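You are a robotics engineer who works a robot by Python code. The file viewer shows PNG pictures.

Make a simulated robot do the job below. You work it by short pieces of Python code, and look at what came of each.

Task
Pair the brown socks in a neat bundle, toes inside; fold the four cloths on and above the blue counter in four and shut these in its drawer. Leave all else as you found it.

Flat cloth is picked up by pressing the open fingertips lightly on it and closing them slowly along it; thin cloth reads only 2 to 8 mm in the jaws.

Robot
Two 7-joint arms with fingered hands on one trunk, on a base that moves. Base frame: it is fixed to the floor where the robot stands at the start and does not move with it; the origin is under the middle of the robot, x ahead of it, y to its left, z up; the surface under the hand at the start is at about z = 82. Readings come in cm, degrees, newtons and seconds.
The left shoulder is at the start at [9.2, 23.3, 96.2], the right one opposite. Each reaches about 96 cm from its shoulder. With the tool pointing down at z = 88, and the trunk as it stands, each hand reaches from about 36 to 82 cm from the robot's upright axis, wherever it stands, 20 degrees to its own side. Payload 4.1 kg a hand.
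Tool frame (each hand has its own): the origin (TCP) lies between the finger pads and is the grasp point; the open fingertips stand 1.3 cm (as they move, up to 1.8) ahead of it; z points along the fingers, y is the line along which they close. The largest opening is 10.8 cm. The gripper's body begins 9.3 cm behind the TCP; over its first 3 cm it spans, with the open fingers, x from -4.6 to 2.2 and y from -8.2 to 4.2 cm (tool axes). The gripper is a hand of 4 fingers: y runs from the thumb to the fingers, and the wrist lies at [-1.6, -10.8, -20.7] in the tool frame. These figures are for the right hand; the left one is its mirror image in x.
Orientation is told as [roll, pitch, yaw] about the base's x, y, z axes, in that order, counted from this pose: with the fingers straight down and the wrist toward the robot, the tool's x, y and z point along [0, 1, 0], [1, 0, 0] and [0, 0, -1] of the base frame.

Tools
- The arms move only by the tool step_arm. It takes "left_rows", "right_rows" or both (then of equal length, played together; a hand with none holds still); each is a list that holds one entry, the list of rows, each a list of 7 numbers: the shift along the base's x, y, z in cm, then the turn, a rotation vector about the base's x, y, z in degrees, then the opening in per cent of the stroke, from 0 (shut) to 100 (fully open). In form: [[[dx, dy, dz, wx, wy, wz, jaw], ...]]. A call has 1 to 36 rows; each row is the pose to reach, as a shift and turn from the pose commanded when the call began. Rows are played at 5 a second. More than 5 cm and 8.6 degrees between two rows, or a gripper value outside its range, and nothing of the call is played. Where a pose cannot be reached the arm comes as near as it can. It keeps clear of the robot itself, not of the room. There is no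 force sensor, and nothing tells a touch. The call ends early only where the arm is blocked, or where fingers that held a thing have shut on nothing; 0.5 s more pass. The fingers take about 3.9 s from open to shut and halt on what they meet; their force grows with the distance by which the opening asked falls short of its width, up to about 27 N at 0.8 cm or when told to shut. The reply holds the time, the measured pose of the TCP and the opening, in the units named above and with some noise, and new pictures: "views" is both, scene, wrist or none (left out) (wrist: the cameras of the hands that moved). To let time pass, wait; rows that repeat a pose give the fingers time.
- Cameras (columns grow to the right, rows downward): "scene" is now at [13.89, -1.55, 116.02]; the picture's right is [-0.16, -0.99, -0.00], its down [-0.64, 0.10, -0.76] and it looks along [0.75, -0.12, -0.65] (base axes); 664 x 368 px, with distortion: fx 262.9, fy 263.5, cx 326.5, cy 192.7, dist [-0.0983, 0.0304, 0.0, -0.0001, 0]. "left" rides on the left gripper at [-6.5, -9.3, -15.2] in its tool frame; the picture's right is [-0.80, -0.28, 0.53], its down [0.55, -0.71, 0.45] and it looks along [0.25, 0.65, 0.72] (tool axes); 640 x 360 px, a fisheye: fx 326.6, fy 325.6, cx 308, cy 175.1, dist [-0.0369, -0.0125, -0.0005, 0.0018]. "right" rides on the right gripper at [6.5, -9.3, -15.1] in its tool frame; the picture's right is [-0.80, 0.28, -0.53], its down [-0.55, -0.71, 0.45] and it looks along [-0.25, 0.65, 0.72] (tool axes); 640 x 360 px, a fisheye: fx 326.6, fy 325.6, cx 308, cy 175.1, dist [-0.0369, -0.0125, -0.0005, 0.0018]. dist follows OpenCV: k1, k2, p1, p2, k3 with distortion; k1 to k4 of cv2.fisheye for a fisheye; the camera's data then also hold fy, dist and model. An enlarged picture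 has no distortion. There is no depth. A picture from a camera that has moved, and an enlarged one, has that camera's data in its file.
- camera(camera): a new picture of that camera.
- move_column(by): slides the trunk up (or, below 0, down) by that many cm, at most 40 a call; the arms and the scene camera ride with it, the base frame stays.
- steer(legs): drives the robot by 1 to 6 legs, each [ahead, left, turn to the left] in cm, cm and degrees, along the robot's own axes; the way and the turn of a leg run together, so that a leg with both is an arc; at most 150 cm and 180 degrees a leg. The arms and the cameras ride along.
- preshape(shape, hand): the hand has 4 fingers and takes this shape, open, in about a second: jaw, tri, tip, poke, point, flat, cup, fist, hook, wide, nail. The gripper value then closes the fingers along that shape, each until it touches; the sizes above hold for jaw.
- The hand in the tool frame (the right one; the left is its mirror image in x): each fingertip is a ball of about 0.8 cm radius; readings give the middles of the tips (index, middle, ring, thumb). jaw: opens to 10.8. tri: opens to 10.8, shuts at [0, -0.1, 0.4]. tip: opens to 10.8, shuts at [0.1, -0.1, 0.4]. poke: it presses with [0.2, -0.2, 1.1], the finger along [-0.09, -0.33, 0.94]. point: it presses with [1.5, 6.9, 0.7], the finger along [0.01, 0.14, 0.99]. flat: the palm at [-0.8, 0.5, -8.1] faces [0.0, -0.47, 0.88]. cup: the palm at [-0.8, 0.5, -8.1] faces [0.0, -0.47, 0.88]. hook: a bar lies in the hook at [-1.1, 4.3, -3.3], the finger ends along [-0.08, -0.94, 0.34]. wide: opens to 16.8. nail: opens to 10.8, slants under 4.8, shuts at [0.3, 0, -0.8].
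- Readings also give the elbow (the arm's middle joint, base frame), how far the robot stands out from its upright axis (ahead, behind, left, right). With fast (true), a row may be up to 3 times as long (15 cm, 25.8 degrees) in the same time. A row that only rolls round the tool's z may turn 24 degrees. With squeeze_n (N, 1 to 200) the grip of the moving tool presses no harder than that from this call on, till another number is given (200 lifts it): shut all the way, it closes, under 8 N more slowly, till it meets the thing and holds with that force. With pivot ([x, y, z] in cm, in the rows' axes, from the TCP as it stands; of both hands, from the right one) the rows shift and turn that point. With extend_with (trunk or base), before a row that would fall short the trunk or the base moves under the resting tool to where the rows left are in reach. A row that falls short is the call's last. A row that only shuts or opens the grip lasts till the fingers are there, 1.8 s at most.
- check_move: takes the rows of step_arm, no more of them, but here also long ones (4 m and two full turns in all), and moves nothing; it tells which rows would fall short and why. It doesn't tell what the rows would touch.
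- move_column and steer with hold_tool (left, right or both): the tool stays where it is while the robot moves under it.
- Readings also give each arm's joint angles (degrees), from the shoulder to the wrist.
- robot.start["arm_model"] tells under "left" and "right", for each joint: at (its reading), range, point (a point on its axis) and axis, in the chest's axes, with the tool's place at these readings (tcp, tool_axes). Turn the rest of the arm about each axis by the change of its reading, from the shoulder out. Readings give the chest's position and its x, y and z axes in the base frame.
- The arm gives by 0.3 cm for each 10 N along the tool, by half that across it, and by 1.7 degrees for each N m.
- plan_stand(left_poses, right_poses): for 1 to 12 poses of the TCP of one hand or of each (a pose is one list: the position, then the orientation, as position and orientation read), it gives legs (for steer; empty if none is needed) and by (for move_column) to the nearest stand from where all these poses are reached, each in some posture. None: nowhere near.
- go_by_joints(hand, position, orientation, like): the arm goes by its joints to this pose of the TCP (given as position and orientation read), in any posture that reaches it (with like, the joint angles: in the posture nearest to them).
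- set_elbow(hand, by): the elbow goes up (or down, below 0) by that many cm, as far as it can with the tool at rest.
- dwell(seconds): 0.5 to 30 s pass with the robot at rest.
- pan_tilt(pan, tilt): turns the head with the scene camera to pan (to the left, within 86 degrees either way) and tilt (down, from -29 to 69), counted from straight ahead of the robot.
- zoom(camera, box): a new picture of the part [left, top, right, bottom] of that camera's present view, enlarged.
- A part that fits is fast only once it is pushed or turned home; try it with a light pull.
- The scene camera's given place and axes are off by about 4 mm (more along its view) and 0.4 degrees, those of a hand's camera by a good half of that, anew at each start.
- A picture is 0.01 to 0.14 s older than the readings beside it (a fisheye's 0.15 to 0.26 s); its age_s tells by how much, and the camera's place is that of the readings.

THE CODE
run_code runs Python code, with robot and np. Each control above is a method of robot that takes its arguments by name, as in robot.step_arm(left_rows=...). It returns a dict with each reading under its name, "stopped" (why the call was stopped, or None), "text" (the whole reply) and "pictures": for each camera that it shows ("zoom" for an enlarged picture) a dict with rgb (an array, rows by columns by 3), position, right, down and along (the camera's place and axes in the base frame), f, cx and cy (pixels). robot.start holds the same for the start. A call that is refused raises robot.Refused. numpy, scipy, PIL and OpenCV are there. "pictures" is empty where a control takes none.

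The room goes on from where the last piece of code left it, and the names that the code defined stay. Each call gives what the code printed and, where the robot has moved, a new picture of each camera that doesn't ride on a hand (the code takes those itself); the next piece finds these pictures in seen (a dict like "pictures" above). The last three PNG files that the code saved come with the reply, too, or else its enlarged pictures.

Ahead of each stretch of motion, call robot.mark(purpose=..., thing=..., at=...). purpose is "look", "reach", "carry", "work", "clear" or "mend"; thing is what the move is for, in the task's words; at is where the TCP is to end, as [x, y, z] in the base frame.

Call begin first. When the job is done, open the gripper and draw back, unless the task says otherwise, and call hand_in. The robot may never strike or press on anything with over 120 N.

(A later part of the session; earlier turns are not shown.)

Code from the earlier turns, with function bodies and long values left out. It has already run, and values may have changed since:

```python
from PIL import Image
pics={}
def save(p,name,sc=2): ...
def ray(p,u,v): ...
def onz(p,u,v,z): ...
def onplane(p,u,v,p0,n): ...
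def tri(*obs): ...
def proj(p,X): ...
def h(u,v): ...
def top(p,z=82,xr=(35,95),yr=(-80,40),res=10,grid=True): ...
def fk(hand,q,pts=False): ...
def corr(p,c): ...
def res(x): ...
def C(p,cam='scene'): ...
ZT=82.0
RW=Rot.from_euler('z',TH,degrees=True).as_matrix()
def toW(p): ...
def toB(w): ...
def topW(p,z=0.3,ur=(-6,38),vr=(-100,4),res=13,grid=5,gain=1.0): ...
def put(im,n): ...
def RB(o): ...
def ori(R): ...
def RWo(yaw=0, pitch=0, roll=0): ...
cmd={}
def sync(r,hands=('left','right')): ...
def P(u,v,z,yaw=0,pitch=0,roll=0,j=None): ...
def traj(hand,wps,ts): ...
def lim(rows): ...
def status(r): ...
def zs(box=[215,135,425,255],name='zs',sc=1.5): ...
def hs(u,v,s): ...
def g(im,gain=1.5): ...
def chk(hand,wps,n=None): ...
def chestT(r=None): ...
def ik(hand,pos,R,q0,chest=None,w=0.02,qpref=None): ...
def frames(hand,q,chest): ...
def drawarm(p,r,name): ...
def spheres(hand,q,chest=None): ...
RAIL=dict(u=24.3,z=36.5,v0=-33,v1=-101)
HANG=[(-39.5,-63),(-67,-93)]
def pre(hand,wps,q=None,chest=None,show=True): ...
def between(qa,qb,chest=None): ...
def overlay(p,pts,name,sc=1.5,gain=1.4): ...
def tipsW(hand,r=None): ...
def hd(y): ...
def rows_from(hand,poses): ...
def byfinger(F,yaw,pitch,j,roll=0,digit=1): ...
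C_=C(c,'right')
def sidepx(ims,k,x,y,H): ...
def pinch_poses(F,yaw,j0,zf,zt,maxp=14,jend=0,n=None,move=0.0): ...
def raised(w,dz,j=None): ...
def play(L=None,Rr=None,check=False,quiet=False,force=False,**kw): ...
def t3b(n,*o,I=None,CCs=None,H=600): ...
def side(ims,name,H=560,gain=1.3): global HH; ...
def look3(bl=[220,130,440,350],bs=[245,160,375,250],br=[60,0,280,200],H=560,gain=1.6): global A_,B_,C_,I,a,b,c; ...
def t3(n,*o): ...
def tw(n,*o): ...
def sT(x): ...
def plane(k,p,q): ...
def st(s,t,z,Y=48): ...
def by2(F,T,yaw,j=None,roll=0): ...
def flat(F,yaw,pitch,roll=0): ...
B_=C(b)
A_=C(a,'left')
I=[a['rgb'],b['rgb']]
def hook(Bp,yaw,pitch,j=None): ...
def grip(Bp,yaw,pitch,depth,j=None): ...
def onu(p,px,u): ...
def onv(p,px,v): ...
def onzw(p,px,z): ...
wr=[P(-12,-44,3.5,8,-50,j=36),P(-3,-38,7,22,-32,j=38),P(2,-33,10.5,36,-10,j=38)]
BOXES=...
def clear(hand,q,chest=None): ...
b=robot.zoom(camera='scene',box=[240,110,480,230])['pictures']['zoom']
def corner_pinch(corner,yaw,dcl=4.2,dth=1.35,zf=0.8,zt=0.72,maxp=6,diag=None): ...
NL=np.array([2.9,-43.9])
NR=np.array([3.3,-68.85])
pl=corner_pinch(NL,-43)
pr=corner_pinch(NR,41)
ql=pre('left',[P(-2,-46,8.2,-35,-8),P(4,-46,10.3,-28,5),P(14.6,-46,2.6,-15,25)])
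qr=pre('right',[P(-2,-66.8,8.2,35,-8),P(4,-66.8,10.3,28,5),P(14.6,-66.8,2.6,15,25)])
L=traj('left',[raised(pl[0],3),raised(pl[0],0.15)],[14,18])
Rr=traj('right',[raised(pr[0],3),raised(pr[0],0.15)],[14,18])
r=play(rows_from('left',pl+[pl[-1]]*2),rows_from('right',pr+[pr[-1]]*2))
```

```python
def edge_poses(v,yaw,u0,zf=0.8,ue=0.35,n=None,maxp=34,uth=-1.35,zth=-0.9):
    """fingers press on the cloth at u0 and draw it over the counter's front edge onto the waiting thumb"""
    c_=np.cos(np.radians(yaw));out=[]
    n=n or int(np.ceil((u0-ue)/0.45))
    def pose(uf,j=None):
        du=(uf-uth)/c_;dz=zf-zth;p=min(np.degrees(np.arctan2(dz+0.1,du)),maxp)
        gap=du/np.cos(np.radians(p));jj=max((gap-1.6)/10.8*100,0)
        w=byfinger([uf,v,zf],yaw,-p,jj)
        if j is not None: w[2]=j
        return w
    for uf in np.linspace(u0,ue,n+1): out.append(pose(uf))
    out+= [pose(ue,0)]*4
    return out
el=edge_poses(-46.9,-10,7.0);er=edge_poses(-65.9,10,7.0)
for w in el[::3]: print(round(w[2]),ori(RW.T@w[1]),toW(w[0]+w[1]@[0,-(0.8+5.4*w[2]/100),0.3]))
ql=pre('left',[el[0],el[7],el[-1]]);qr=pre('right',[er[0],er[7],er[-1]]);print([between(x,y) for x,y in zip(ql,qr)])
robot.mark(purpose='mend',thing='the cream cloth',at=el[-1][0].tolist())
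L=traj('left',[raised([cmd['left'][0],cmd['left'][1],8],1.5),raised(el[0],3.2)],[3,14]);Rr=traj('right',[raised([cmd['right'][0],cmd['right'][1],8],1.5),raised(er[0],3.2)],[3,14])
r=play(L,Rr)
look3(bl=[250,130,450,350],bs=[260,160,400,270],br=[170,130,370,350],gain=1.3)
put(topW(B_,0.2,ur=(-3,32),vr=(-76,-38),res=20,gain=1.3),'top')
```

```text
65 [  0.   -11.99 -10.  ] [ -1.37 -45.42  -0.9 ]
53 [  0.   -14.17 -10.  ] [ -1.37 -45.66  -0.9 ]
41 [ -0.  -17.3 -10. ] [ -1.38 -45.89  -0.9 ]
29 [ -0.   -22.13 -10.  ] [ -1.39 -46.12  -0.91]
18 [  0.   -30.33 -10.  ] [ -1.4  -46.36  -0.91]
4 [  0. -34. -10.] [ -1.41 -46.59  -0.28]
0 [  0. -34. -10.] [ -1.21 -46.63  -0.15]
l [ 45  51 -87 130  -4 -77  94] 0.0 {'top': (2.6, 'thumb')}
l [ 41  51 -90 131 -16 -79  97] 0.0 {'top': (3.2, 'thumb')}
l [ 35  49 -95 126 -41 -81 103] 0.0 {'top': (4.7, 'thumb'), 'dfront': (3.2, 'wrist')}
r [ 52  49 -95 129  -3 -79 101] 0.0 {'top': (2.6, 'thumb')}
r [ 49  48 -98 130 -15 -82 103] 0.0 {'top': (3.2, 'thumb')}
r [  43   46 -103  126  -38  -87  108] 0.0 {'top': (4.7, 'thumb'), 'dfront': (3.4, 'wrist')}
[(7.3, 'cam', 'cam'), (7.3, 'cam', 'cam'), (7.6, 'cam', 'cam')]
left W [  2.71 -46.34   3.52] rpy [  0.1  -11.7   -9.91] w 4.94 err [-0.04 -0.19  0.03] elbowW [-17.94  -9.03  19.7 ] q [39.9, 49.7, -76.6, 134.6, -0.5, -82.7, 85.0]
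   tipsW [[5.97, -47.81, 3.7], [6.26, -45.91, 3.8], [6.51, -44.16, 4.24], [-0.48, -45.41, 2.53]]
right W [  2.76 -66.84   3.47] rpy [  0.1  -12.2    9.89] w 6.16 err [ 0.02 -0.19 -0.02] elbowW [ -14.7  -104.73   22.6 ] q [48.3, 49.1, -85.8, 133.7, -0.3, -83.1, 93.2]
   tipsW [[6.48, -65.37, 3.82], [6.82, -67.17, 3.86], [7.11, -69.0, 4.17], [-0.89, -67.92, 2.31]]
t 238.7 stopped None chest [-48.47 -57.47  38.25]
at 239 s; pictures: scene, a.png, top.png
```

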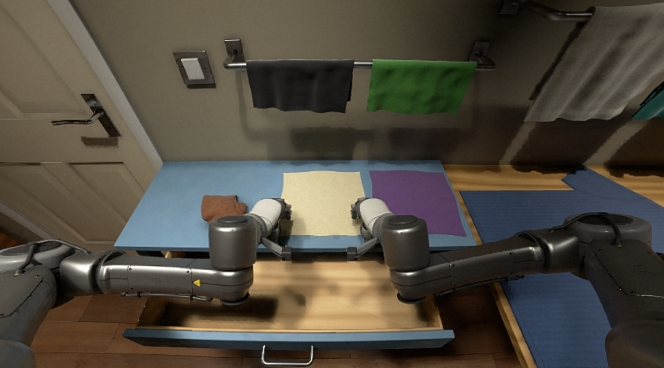

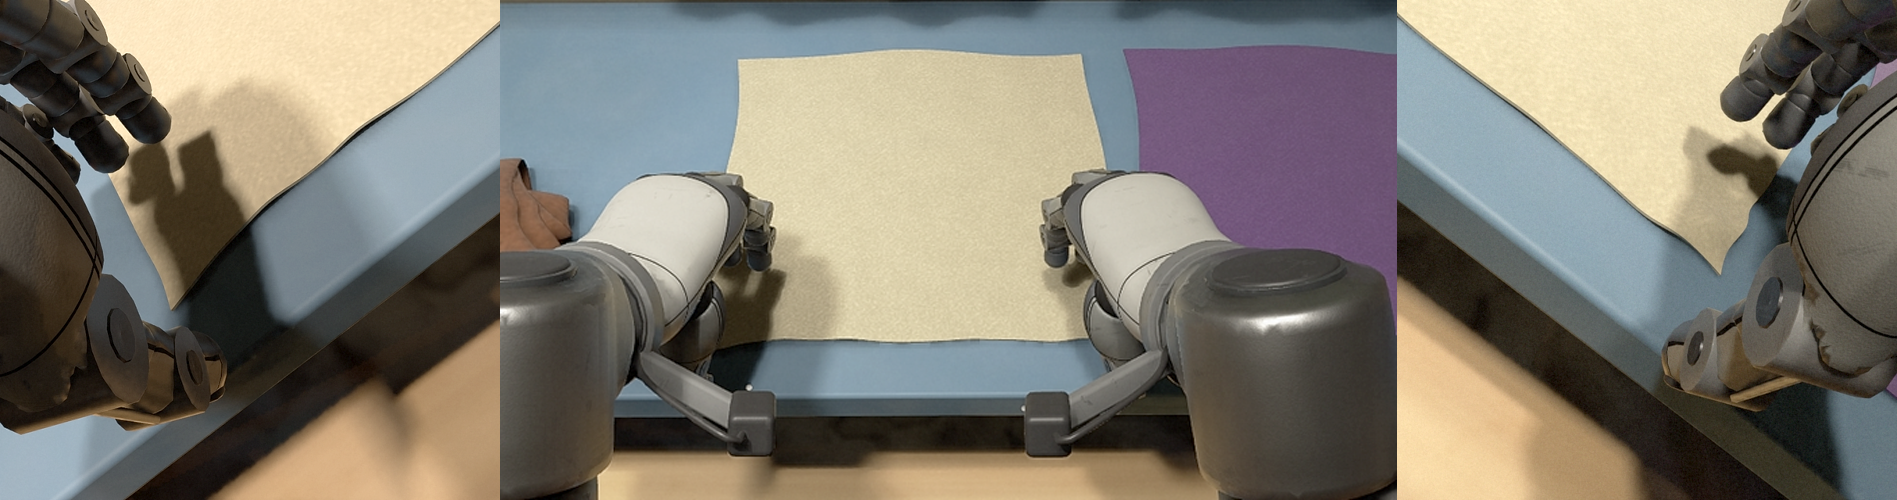

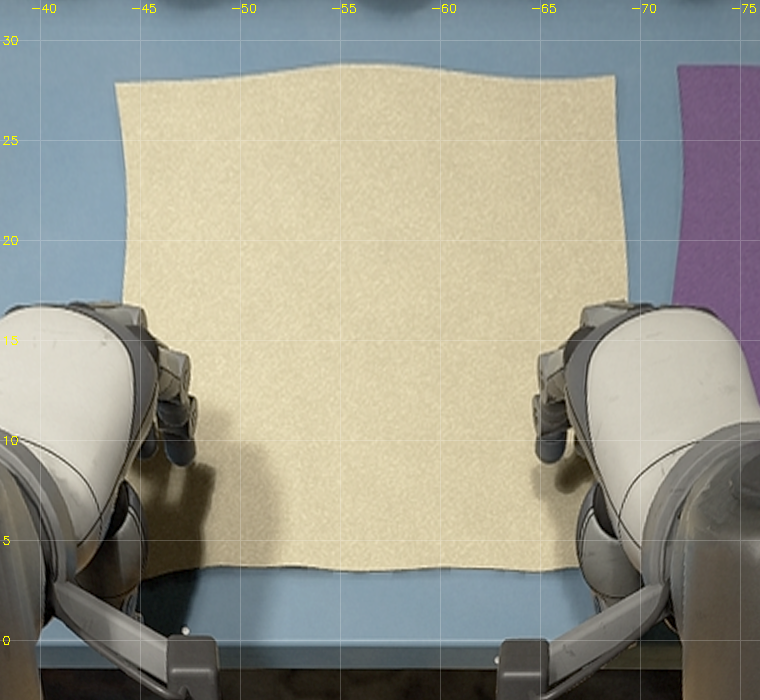

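```python
r=play(traj('left',[raised(el[0],1.9)],[2]),traj('right',[raised(er[0],1.9)],[2]),quiet=True)
print(r['left_gripper_width'],r['right_gripper_width'],tipsW('left')[3],tipsW('right')[3])
assert tipsW('left')[3][0]<-1.05 and tipsW('right')[3][0]<-1.05
r=play(traj('left',[el[0]],[3]),traj('right',[er[0]],[3]))
r=play(rows_from('left',el[1:12]),rows_from('right',er[1:12]))
look3(bl=[250,150,420,340],bs=[260,160,400,270],br=[200,150,370,340],gain=1.3)
```

```text
7.11 7.14 [ -1.29 -45.17   1.02] [ -1.26 -68.05   0.96]
left W [  2.67 -46.35   0.44] rpy [  0.3  -11.9  -10.01] w 7.14 err [-0.08 -0.2   0.15] elbowW [-18.97  -9.18  18.4 ] q [37.8, 48.8, -78.5, 130.7, -4.4, -79.2, 85.9]
   tipsW [[6.67, -47.87, 0.73], [7.18, -46.17, 0.93], [7.31, -44.27, 1.29], [-1.35, -45.16, -0.73]]
right W [  2.7  -66.85   0.4 ] rpy [  0.   -12.4    9.99] w 7.18 err [-0.05 -0.2   0.11] elbowW [ -15.48 -104.52   21.2 ] q [46.1, 48.0, -87.8, 129.8, -4.2, -80.1, 94.3]
   tipsW [[6.75, -65.21, 0.84], [7.11, -67.05, 0.93], [7.39, -68.89, 1.2], [-1.32, -68.07, -0.87]]
t 240.9 stopped None chest [-48.58 -57.48  38.24]
left W [  0.18 -46.84   0.4 ] rpy [ -0.1  -27.4   -9.81] w 2.39 err [-0.03 -0.28  0.14] elbowW [-23.47  -8.82  14.8 ] q [29.2, 47.7, -82.9, 128.6, -31.9, -77.4, 92.1]
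   tipsW [[1.65, -47.89, 0.75], [2.09, -46.05, 0.96], [2.03, -44.41, 1.16], [-0.87, -46.75, -0.18]]
right W [  0.15 -66.49   0.36] rpy [  0.   -27.5    9.99] w 2.51 err [-0.05 -0.25  0.1 ] elbowW [ -18.94 -104.71   17.2 ] q [38.6, 46.5, -93.0, 128.0, -30.4, -82.6, 99.5]
   tipsW [[1.62, -65.42, 0.86], [2.11, -67.16, 0.98], [2.26, -68.95, 1.08], [-1.05, -66.73, -0.37]]
t 243.5 stopped None chest [-48.59 -57.46  38.2 ]
at 244 s; pictures: scene, a.png
```

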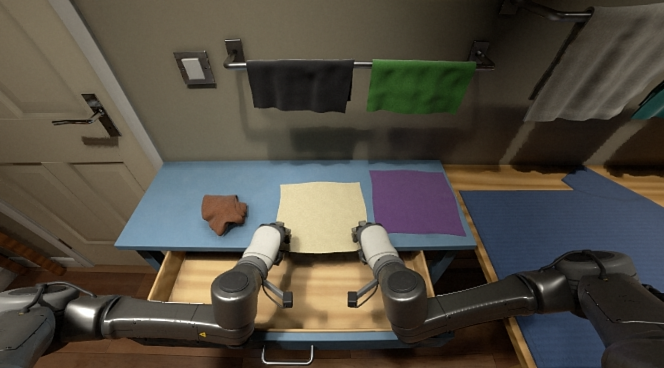

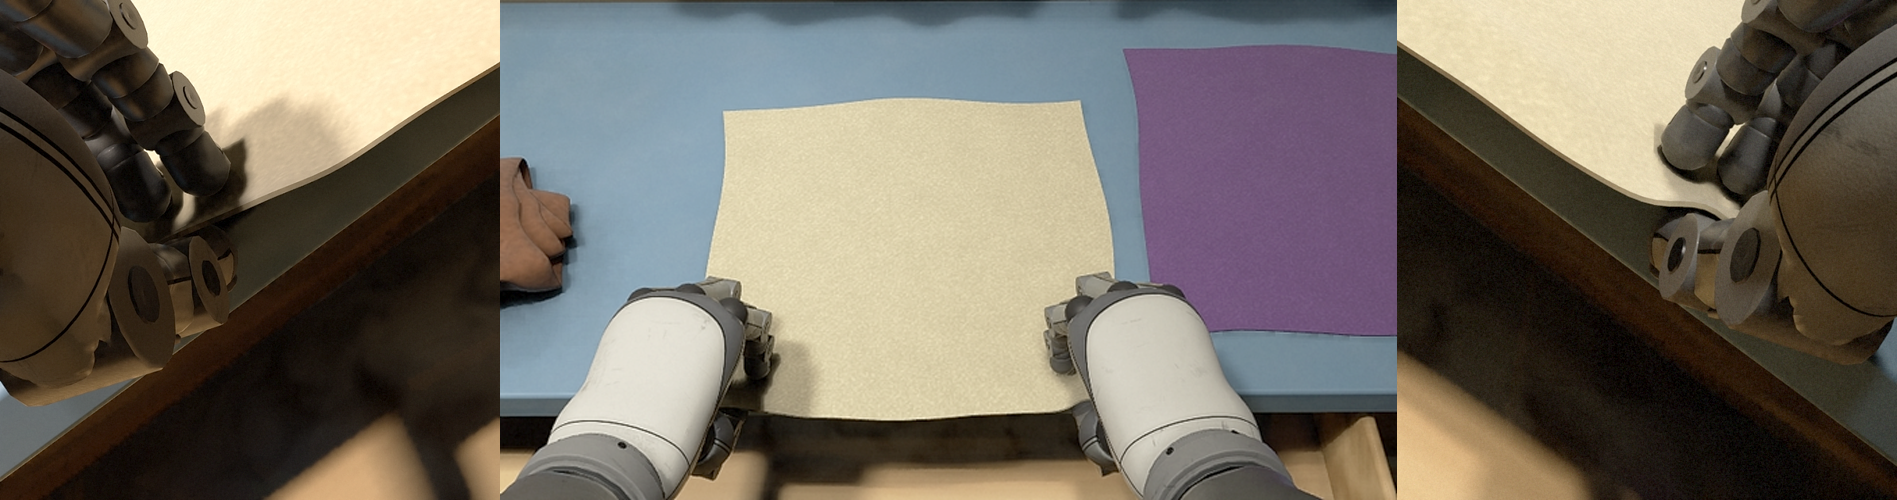

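```python
r=play(rows_from('left',el[12:]),rows_from('right',er[12:]));print(r['left_fingertips'],r['right_fingertips'])
look3(bl=[270,170,400,310],bs=[260,160,400,270],br=[220,170,350,310],gain=1.6)
```

```text
left W [ -0.82 -46.96   0.71] rpy [  0.   -34.    -9.91] w 0.3 err [-0.1  -0.25  0.16] elbowW [-25.38  -8.74  13.6 ] q [25.8, 47.2, -83.7, 126.6, -42.9, -76.4, 94.9]
   tipsW [[0.2, -47.8, 0.85], [0.1, -46.13, 0.91], [-0.04, -44.41, 0.94], [-0.82, -47.27, 0.88]]
right W [ -0.75 -66.25   0.69] rpy [ -0.1  -34.3   10.09] w 0.42 err [-0.03 -0.16  0.14] elbowW [ -20.44 -104.59   15.7 ] q [35.6, 45.5, -94.1, 125.8, -40.9, -83.3, 101.3]
   tipsW [[-0.06, -65.17, 0.85], [0.33, -67.09, 0.94], [0.27, -68.91, 0.87], [-0.98, -66.12, 0.4]]
t 246.5 stopped None chest [-48.62 -57.45  38.19]
[[-0.65, 1.03, 0.53], [0.98, 0.75, 0.26], [2.65, 0.4, -0.01], [-0.3, 0.14, -0.11]] [[0.94, 0.81, 0.36], [-1.01, 0.9, 0.31], [-2.8, 0.55, 0.16], [0.17, -0.33, 0.12]]
at 246 s; pictures: scene, a.png
```

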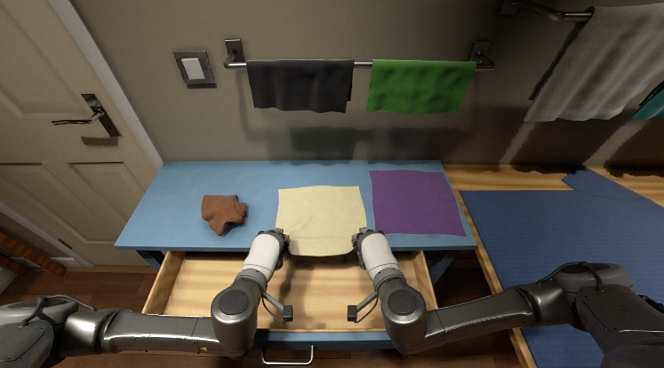

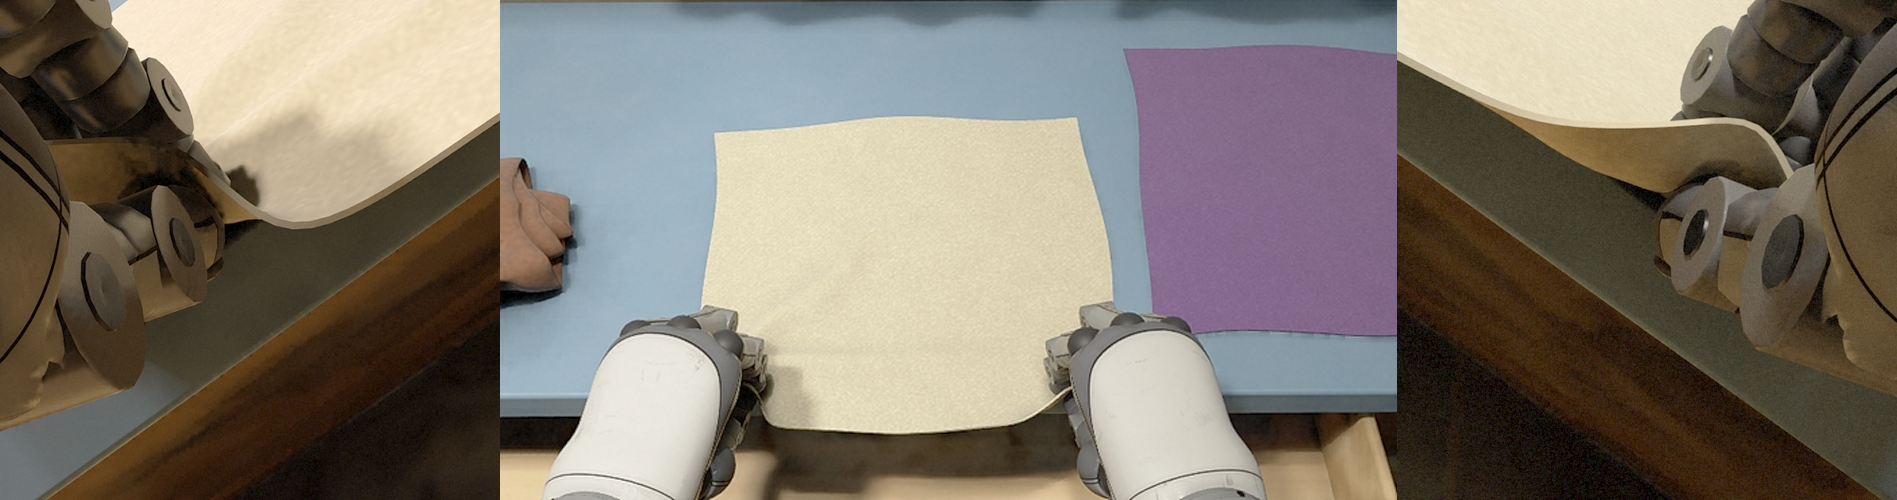

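```python
robot.mark(purpose='work',thing='the cream cloth',at=toB([14.6,-46.5,2.6]).tolist())
vl,vr=-46.5,-66.3
wl=[P(-1.6,vl-0.1,4.5,-10,-26),P(-1.2,vl,8.6,-11,-15),P(3.5,vl,10.6,-12,0)]
wr=[P(-1.6,vr+0.1,4.5,10,-26),P(-1.2,vr,8.6,11,-15),P(3.5,vr,10.6,12,0)]
r=play(traj('left',wl,[4,8,13]),traj('right',wr,[4,8,13]));print(r['left_fingertips'],r['right_fingertips'])
look3(bl=[240,60,560,340],bs=[260,150,400,260],br=[60,60,380,340],gain=1.3)
put(topW(B_,0.2,ur=(-3,32),vr=(-76,-38),res=20,gain=1.3),'top')
```

```text
left W [  3.45 -46.8   10.64] rpy [ -0.1    0.   -12.21] w 0.08 err [-0.05 -0.3   0.04] elbowW [-17.56 -16.06  13.4 ] q [34.6, 34.8, -45.4, 137.1, 23.2, -103.5, 58.8]
   tipsW [[4.34, -47.94, 10.16], [4.28, -45.88, 10.36], [4.31, -44.24, 10.63], [3.57, -47.12, 10.7]]
right W [  3.42 -66.41  10.62] rpy [ 0.4  -0.1  12.19] w 0.0 err [-0.08 -0.11  0.02] elbowW [ -13.02 -102.96   22.9 ] q [49.3, 45.9, -63.4, 137.6, 29.1, -93.2, 77.6]
   tipsW [[3.96, -65.28, 10.13], [4.11, -67.32, 10.27], [4.07, -69.17, 10.49], [3.3, -66.23, 10.46]]
t 249.6 stopped None chest [-48.44 -57.48  38.21]
[[-0.93, 1.11, 0.48], [1.07, 0.62, 0.28], [2.68, 0.3, 0.01], [-0.29, 0.19, -0.06]] [[0.99, 0.77, 0.5], [-1.03, 0.48, 0.34], [-2.83, 0.05, 0.11], [0.2, -0.08, 0.16]]
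at 250 s; pictures: scene, a.png, top.png
```

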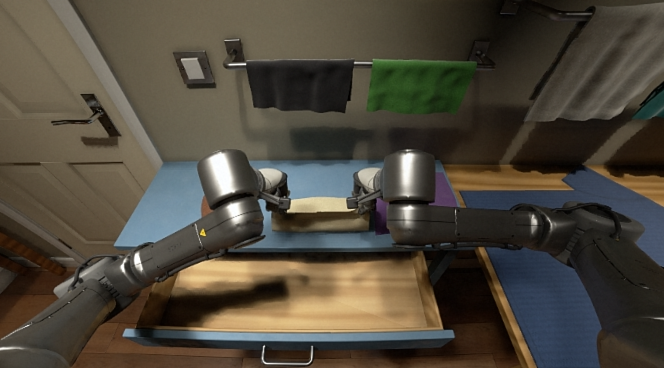

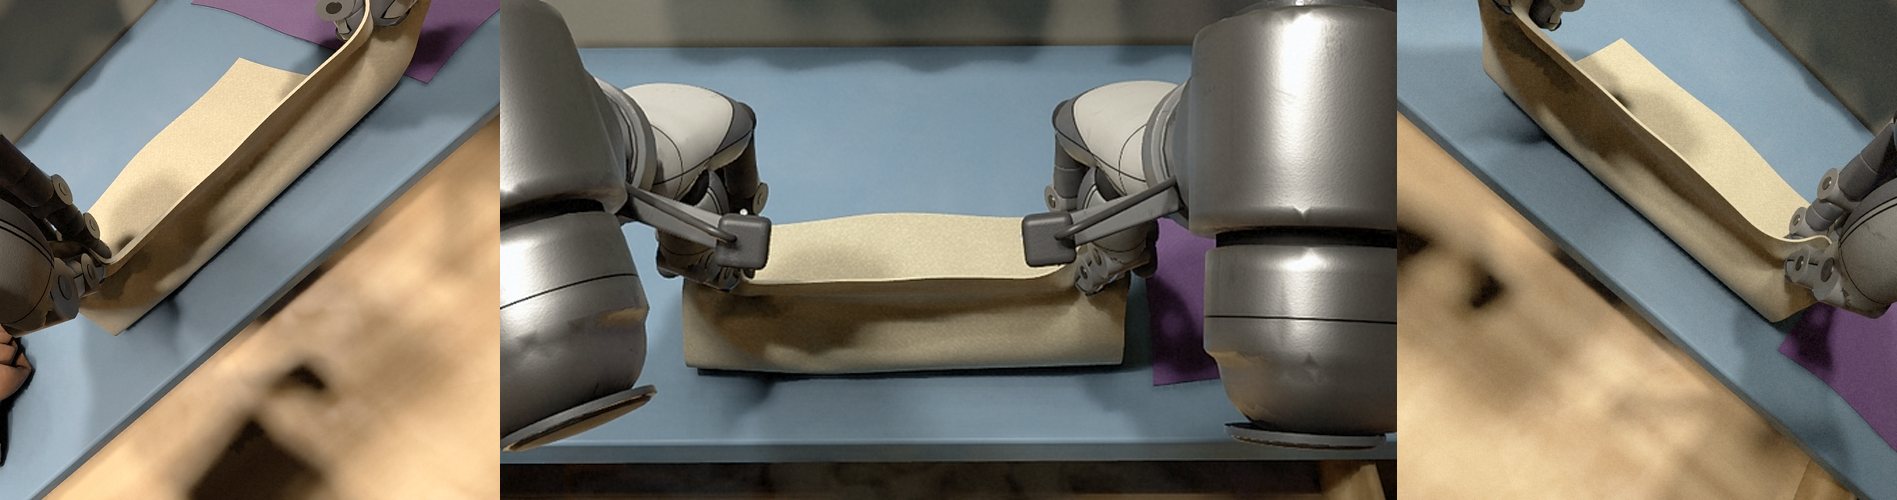

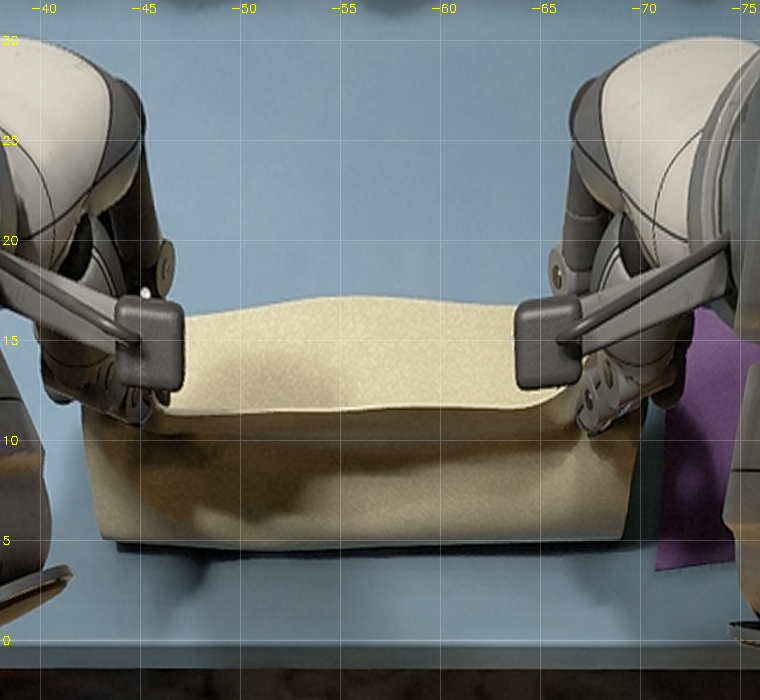

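```python
def pz(k,x,y,z=0.2): return toW(onz((A_,B_,C_)[k],*sidepx(I,k,x,y,HH),ZT+z))
print('FR',pz(0,240,58),'FL',pz(2,1622,38))
CC=[A_,B_,C_]
def edge3(k1,pts1,k2,pts2):
    out=[]
    R2=[ray(CC[k2],*sidepx(I,k2,*p,HH)) for p in pts2];o2=R2[0][0]
    for p in pts1:
        o,d=ray(CC[k1],*sidepx(I,k1,*p,HH))
        for (_,d1),(_,d2) in zip(R2[:-1],R2[1:]):
            n=np.cross(d1,d2);x=o+d*((o2-o)@n)/(d@n);w=(x-o2)/np.linalg.norm(x-o2)
            if np.cross(d1,w)@n>=0 and np.cross(w,d2)@n>=0: out.append(toW(x))
    return np.array(out)
print(edge3(1,[(760,284),(820,283),(880,282),(940,279),(1000,279),(1050,277)],0,[(120,262),(150,232),(200,185),(250,128),(300,82),(345,42),(366,18)]))
print(edge3(1,[(760,284),(820,283),(880,282),(940,279),(1000,279),(1050,277)],2,[(1515,10),(1560,55),(1620,105),(1680,165),(1740,222),(1790,241)]))
```

```text
FR [ 16.79 -67.76   0.2 ] FL [ 15.93 -42.87   0.2 ]
[[  1.47 -49.19  12.52]
 [  1.83 -52.13  12.13]
 [  2.56 -55.1   11.26]
 [  3.54 -58.19  10.24]
 [  3.65 -61.35  10.07]
 [  3.17 -63.89  10.81]]
[[  3.89 -48.63   9.48]
 [  4.06 -51.8    9.31]
 [  3.85 -55.01   9.62]
 [  2.08 -58.17  12.07]
 [  1.7  -61.16  12.52]
 [  7.47 -64.58   5.44]]
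at 250 s; pictures: none, as the robot has not moved
```

```python
ul,ur_=13.1,14.0;vl,vr=-45.5,-65.4
wl=[P(8,-46.1,8.9,-12,10),P(ul-1.7,vl-0.1,5.6,-12,20),P(ul,vl,2.4,-12,28)]
wr=[P(8.4,-65.9,8.9,13,10),P(ur_-1.7,vr-0.1,5.6,14,20),P(ur_,vr,2.4,14,28)]
ql=pre('left',wl);qr=pre('right',wr);print([between(x,y) for x,y in zip(ql,qr)])
L=traj('left',wl,[4,8,12]);Rr=traj('right',wr,[4,8,12]);play(L,Rr,check=True)
```

```text
l [  40   34  -42  124   36 -102   55] 0.0 {}
l [  44   31  -42  109   44 -101   49] 0.0 {}
l [  47   28  -43   97   48 -101   45] 0.0 {'hang': (2.8, 'wrist'), 'top': (5.6, 'knuckle'), 'socks': (5.9, 'tcp')}
r [ 54  43 -61 123  44 -89  69] 0.0 {}
r [ 58  38 -61 107  54 -87  60] 0.0 {}
r [ 60  33 -62  94  60 -87  53] 0.0 {'hang': (1.6, 'wrist'), 'top': (5.6, 'knuckle')}
[(5.3, 'cam', 'cam'), (4.3, 'cam', 'cam'), (3.2, 'cam', 'cam')]
[(1.47, 3.05), (1.59, 3.06)] ['every row is in reach']
at 250 s; pictures: scene
```

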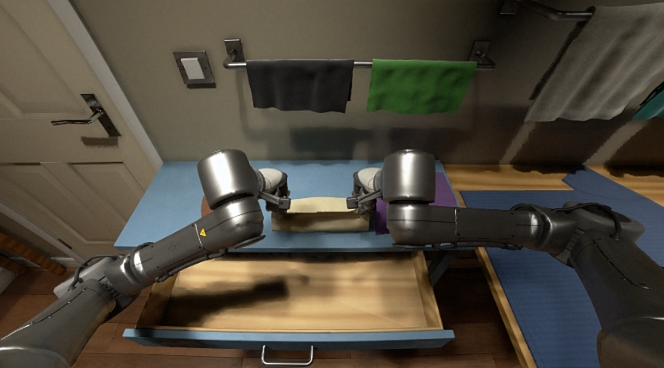

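```python
r=play(L,Rr,quiet=True)
look3(bl=[240,100,480,340],bs=[260,160,400,260],br=[140,100,380,340],gain=1.3);put(np.array(Image.open('a.png')),'b')
robot.mark(purpose='clear',thing='the cream cloth',at=toB([8,-42,12]).tolist())
def release(u,v,yaw,out):
    F=np.array([u+0.4,v,1.65]);d=np.r_[hd(yaw),0]
    return [byfinger(F+d*0.8,yaw,26,12),byfinger(F+d*3.2+[0,0,0.4],yaw,20,32),byfinger(F+d*3.8+[0,0,3.5],yaw,10,40),P(u-5,v+out*3,12,yaw-out*12,-5,j=44)]
wl=release(ul,vl,-12,1);wr=release(ur_,vr,14,-1)
ql=pre('left',wl);qr=pre('right',wr)
r=play(traj('left',wl,[4,9,13,19]),traj('right',wr,[4,9,13,19]))
look3(bl=[240,60,560,340],bs=[260,160,400,260],br=[60,60,380,340],gain=1.3)
put(topW(B_,0.6,ur=(-3,24),vr=(-76,-38),res=20,gain=1.1),'top')
```

```text
l [  46   29  -43   99   46 -100   45] 0.0 {'hang': (3.5, 'wrist'), 'socks': (5.9, 'tcp')}
l [ 45  29 -43 101  42 -97  45] 0.0 {'hang': (4.6, 'wrist')}
l [ 42  32 -42 110  35 -94  48] 0.0 {}
l [ 32  42 -36 133  32 -86  42] 0.0 {}
r [ 60  34 -63  96  59 -86  55] 0.0 {'hang': (2.3, 'wrist')}
r [ 59  35 -63  99  54 -83  56] 0.0 {'hang': (3.5, 'wrist')}
r [ 57  39 -63 108  44 -81  62] 0.0 {}
r [ 49  53 -60 131  34 -72  60] 0.0 {}
left W [  8.06 -42.8   11.99] rpy [  0.2   -5.1  -24.01] w 4.71 err [-0.04 -0.3  -0.01] elbowW [-19.65 -11.    15.7 ] q [32.2, 43.0, -37.0, 133.3, 31.9, -85.8, 42.9]
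   tipsW [[10.62, -44.96, 11.85], [11.48, -43.24, 11.91], [12.01, -41.6, 12.29], [5.31, -41.24, 11.44]]
right W [  8.94 -68.63  12.  ] rpy [ 0.   -5.4  26.09] w 4.67 err [-0.06 -0.23  0.  ] elbowW [ -14.89 -106.73   25.5 ] q [48.5, 53.1, -58.9, 131.4, 33.1, -72.8, 59.4]
   tipsW [[11.36, -66.4, 11.89], [12.21, -68.19, 11.87], [13.02, -69.77, 12.28], [6.17, -70.37, 11.43]]
t 256.9 stopped None chest [-48.47 -57.48  38.21]
at 257 s; pictures: scene, b.png, a.png, top.png
```

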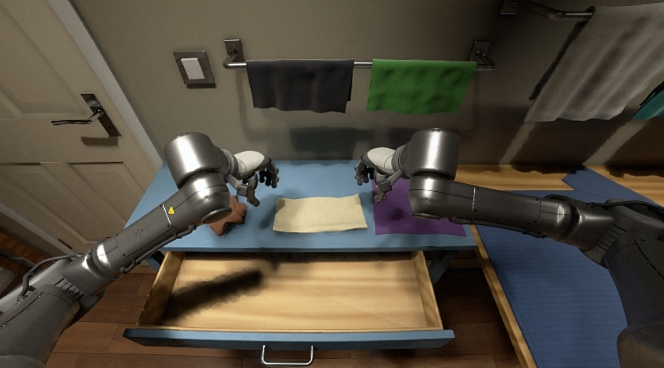

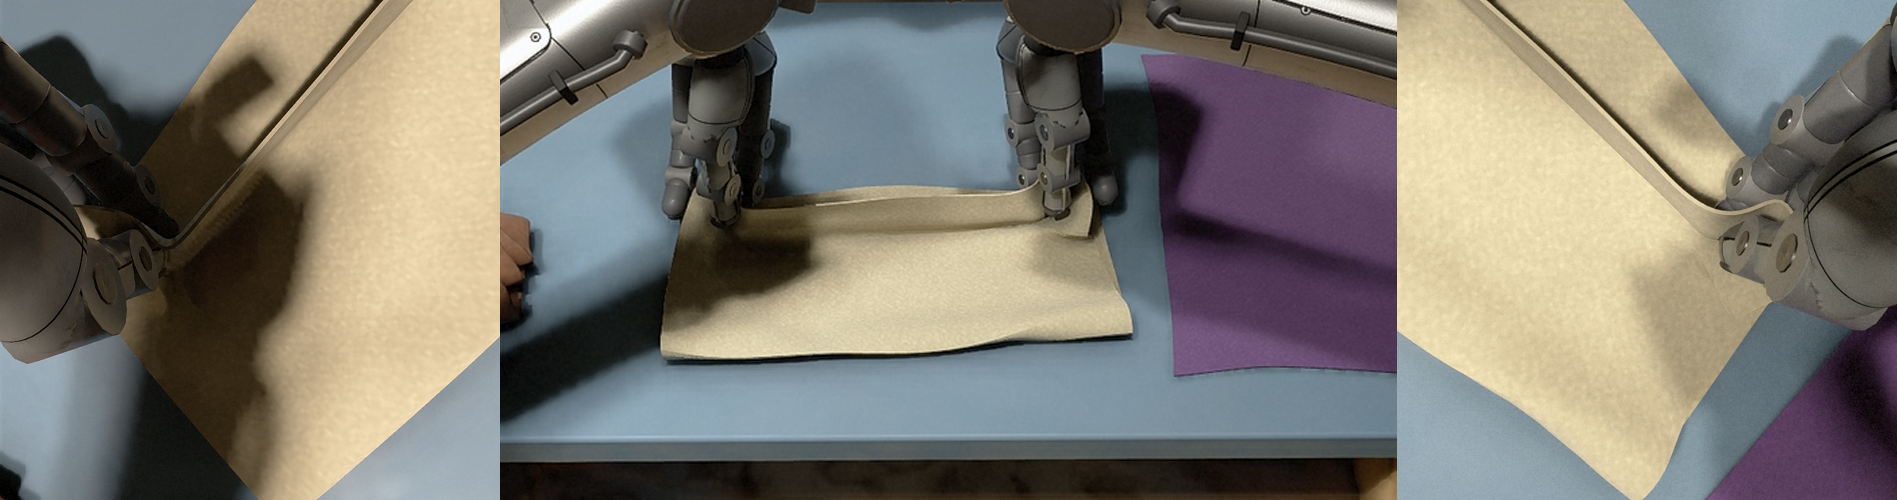

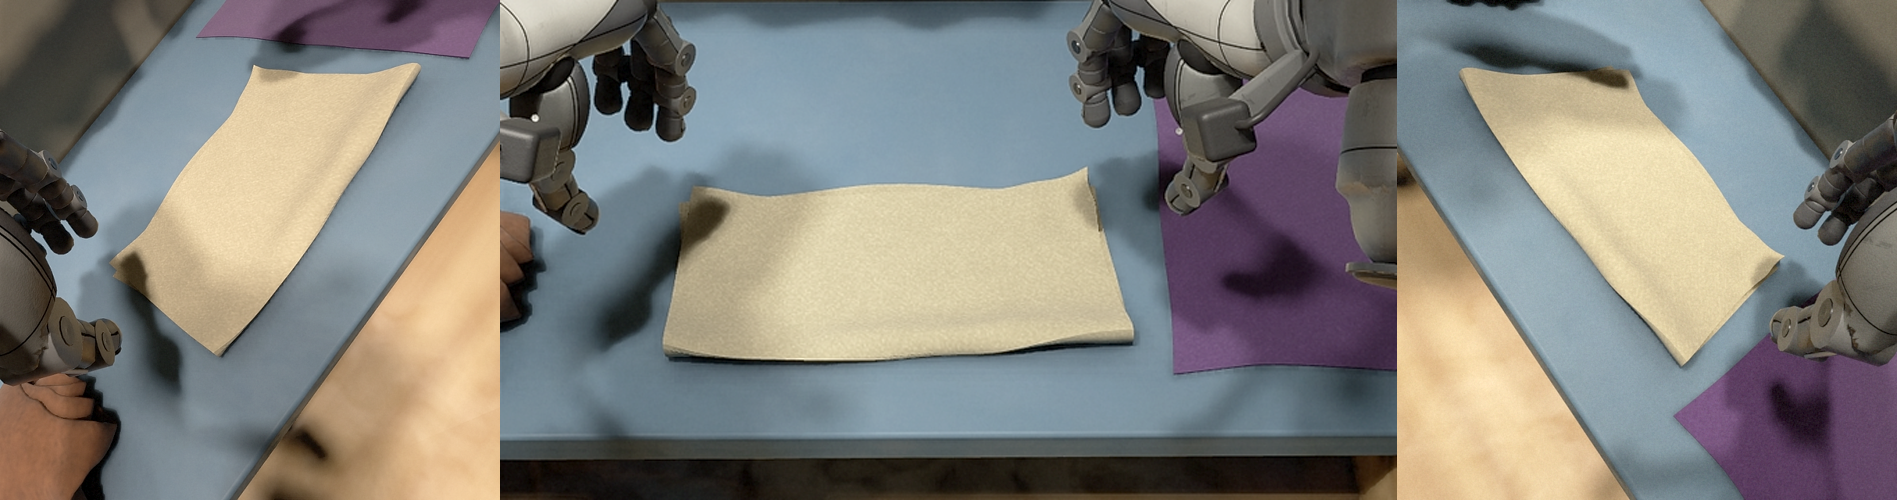

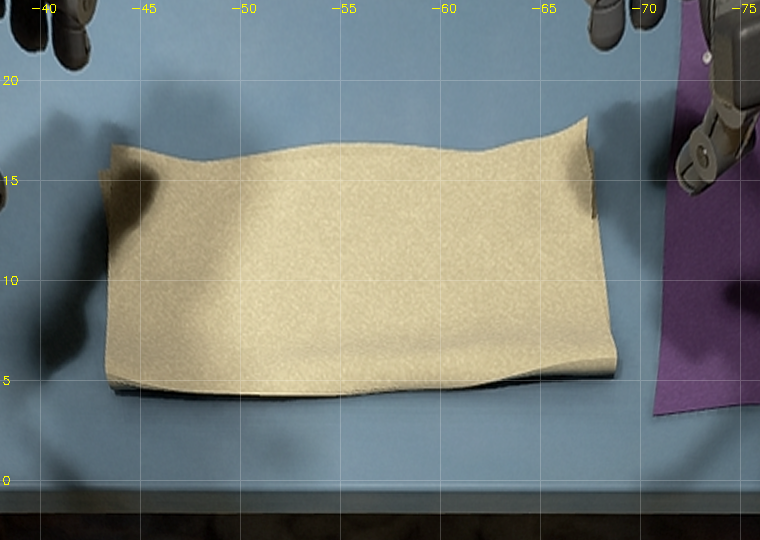

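```python
def press_pose(u,v,z,yaw,j=None): return P(u,v,z,yaw,-0.6,0,j)
c0=(10.4,-55.7)
wl=[P(9.5,-51,9.5,-60,-2,j=66),press_pose(*c0,4.2,-88,80),press_pose(*c0,1.3,-88,80)]
wr=[P(6,-78,13,28,-5),P(4,-82,13,30,-5),P(4,-82,13,30,-5)]
ql=pre('left',wl+[press_pose(12.2,-55,1.3,-44),press_pose(13.9,-54.5,1.3,0)]);qr=pre('right',wr);print([between(x,qr[-1]) for x in ql])
robot.mark(purpose='reach',thing='the cream cloth',at=wl[-1][0].tolist())
r=play(traj('left',wl,[7,14,18]),traj('right',wr,[7,14,18]));print(r['left_fingertips'])
```

```text
l [ 40  37 -39 119  56 -77   8] 0.0 {}
l [ 45  29 -42 103  72 -77 -26] 0.0 {'hang': (4.6, 'wrist')}
l [ 43  28 -43 101  70 -74 -28] 0.0 {'hang': (5.1, 'wrist'), 'top': (4.1, 'thumb')}
l [ 37  26 -46 109  34 -74  20] 0.0 {'top': (4.1, 'thumb')}
l [ 37  18 -50 104   8 -92  62] 0.0 {'top': (4.1, 'thumb')}
r [ 42  71 -55 137  40 -60  54] 0.0 {}
r [ 39  80 -54 139  42 -51  51] 0.0 {}
r [ 39  80 -54 139  42 -51  51] 0.0 {}
[(23.4, 'knuckle', 'knuckle'), (20.2, 'knuckle', 'knuckle'), (21.4, 'knuckle', 'knuckle'), (23.2, 'knuckle', 'knuckle'), (15.5, 'cam', 'knuckle')]
left W [ 10.37 -55.93   1.35] rpy [  0.1   -0.6  -88.01] w 8.85 err [-0.03 -0.23  0.05] elbowW [-11.21 -18.92  18.6 ] q [47.4, 33.3, -50.1, 102.2, 74.0, -67.4, -25.4]
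   tipsW [[9.6, -61.06, 1.02], [11.47, -61.07, 1.03], [13.34, -60.98, 1.46], [10.84, -50.8, 1.01]]
right W [  3.99 -82.2   12.98] rpy [ 0.   -4.9  29.79] w 4.67 err [-0.01 -0.2  -0.02] elbowW [ -27.22 -116.94   33.8 ] q [36.3, 79.0, -50.9, 139.5, 42.8, -52.9, 49.5]
   tipsW [[6.26, -79.81, 12.84], [7.22, -81.55, 12.83], [8.13, -83.06, 13.23], [1.33, -84.11, 12.44]]
t 261.5 stopped None chest [-48.46 -57.6   38.24]
[[-0.95, 5.1, 0.38], [0.92, 5.18, 0.38], [2.79, 5.16, -0.05], [0.65, -5.11, 0.29]]
at 261 s; pictures: scene
```

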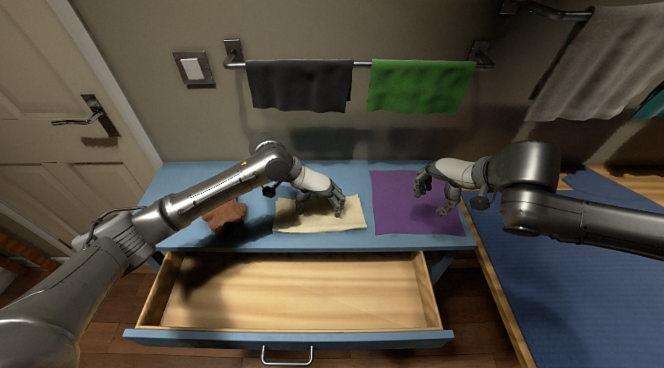

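```python
robot.mark(purpose='work',thing='the cream cloth',at=toB([13.9,-54.5,1.2]).tolist())
wl=[press_pose(*c0,1.17,-88),press_pose(12.3,-55,1.17,-44),press_pose(13.9,-54.5,1.17,0)]
r=play(traj('left',wl,[1,9,17]),None);print(r['left_fingertips'])
look3(bl=[200,60,520,340],bs=[260,160,400,260],br=[60,60,380,340],gain=1.3)
```

```text
left W [ 13.88 -54.71   1.33] rpy [-0.1  -0.7  -0.21] w 7.11 err [-0.02 -0.21  0.16] elbowW [-16.84 -28.3    8.9 ] q [35.1, 15.2, -46.9, 104.0, 5.1, -92.6, 57.9]
   tipsW [[18.08, -55.53, 0.96], [18.21, -53.79, 0.98], [17.71, -52.06, 1.35], [9.47, -54.21, 1.0]]
right W [  3.98 -82.2   12.99] rpy [ 0.   -4.9  29.79] w 4.67 err [-0.02 -0.2  -0.01] elbowW [ -27.12 -116.95   33.8 ] q [36.4, 78.9, -51.0, 139.4, 42.9, -53.0, 49.5]
   tipsW [[6.25, -79.82, 12.85], [7.21, -81.55, 12.84], [8.12, -83.07, 13.24], [1.32, -84.12, 12.45]]
t 265.3 stopped None chest [-48.53 -57.66  38.24]
[[-0.81, 4.19, 0.42], [0.93, 4.32, 0.4], [2.66, 3.82, 0.02], [0.48, -4.42, 0.28]]
at 265 s; pictures: scene, a.png
```

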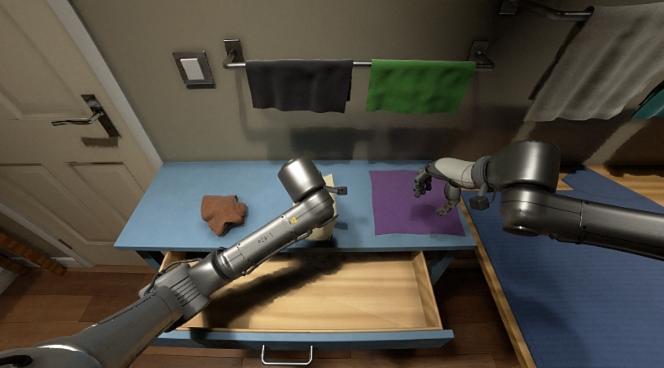

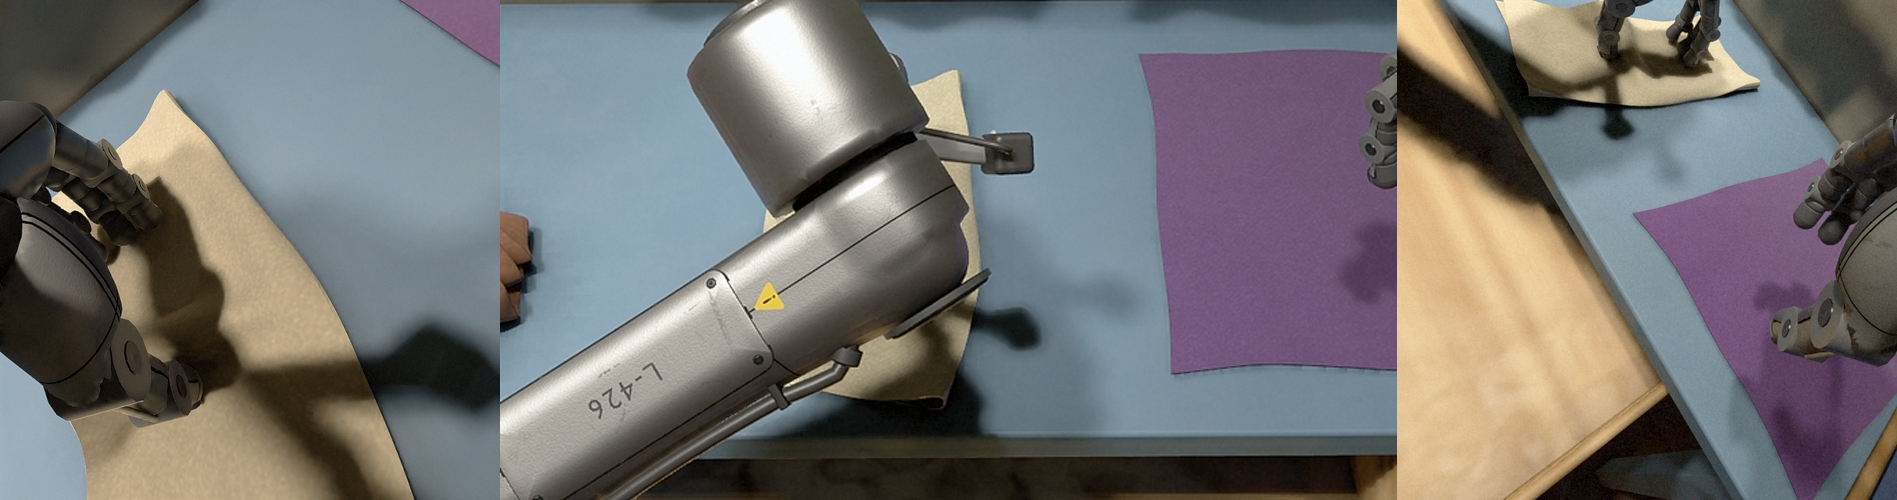

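```python
el=edge_poses(-54.9,-4,5.2,zf=0.92)
robot.mark(purpose='reach',thing='the cream cloth',at=el[0][0].tolist())
wl=[press_pose(13.7,-54.5,3.6,0,76),raised(el[0],5)]
r=play(traj('left',wl,[3,10]),None,quiet=True)
r=robot.set_elbow(hand='left',by=20);last=r;status(r)
look3(bl=[200,60,520,350],bs=[260,160,400,260],br=[60,20,300,220],gain=1.3)
put(topW(C(robot.camera(camera='left')['pictures']['left'],'left'),0.5,ur=(-3,30),vr=(-68,-42),res=20,gain=1.3),'b')
```

```text
left W [  1.79 -54.85   5.33] rpy [  0.1  -16.2   -3.81] w 5.28 err [-0.02 -0.19 -0.01] elbowW [ -7.41 -19.18  25.2 ] q [61.8, 37.0, -98.0, 132.7, 2.0, -99.4, 110.5]
   tipsW [[5.16, -55.95, 5.92], [5.27, -54.12, 5.9], [5.21, -52.42, 6.33], [-1.32, -54.35, 4.06]]
right W [  4.   -82.17  12.98] rpy [ 0.   -4.9  29.79] w 4.67 err [ 0.   -0.17 -0.02] elbowW [ -27.12 -116.95   33.8 ] q [36.3, 78.9, -51.0, 139.5, 42.8, -53.0, 49.5]
   tipsW [[6.27, -79.78, 12.84], [7.23, -81.52, 12.83], [8.14, -83.04, 13.23], [1.35, -84.08, 12.44]]
t 269.3 stopped None chest [-48.48 -57.62  38.25]
at 269 s; pictures: scene, a.png, b.png
```

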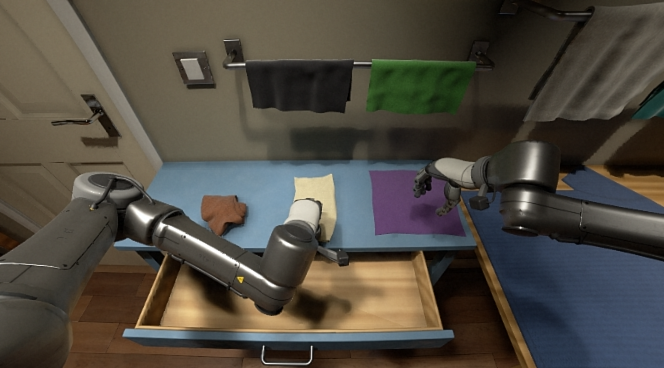

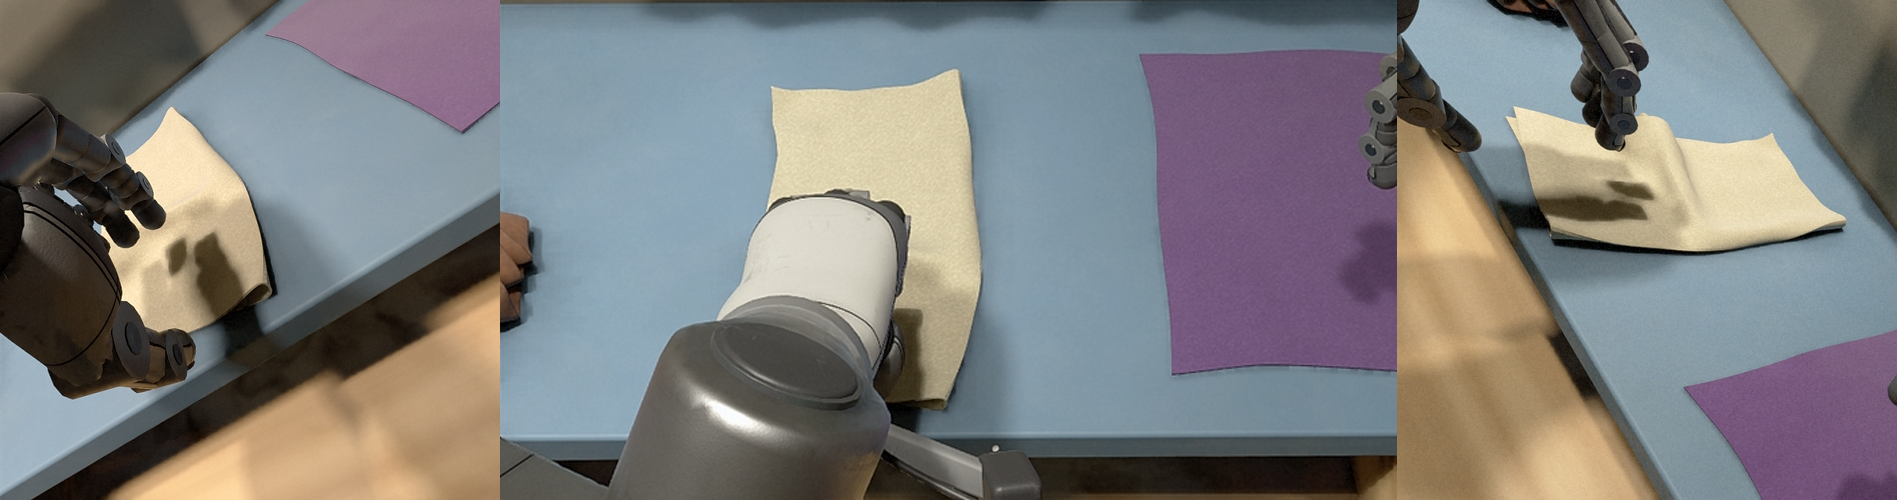

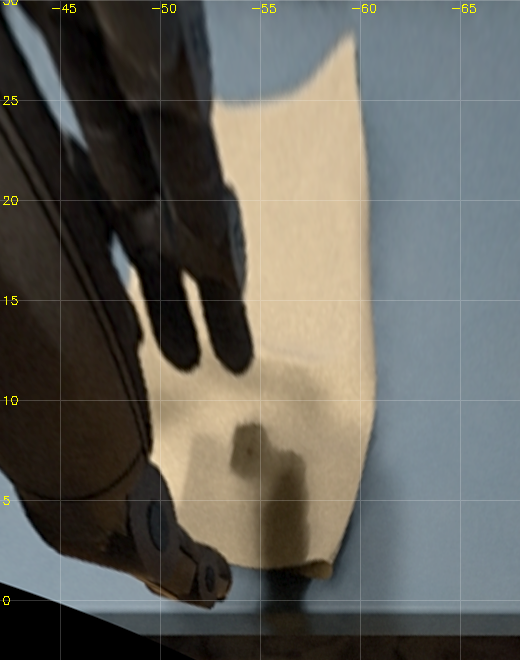

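```python
t3('far right',(0,171,107),(1,955,69),(2,1843,220))
t3('far left',(1,771,86),(2,1772,133))
t3('near right',(0,270,292),(1,946,402),(2,1552,234))
print('near left',pz(2,1514,107,0.8),pz(2,1506,118,0.25))
print('ridge',pz(2,1660,118,2.5))
put(topW(C_,0.5,ur=(-3,30),vr=(-68,-42),res=20,gain=1.3),'b')
```

```text
far right [ 25.84 -59.58   1.33] [0.09, 0.21, 0.2]
far left [ 24.5  -47.8    1.38] [0.08, 0.08]
near right [  1.22 -58.55   0.81] [0.24, 0.23, 0.03]
near left [  3.41 -47.23   0.8 ] [  2.79 -47.71   0.25]
ridge [ 12.25 -48.96   2.5 ]
at 269 s; pictures: b.png
```

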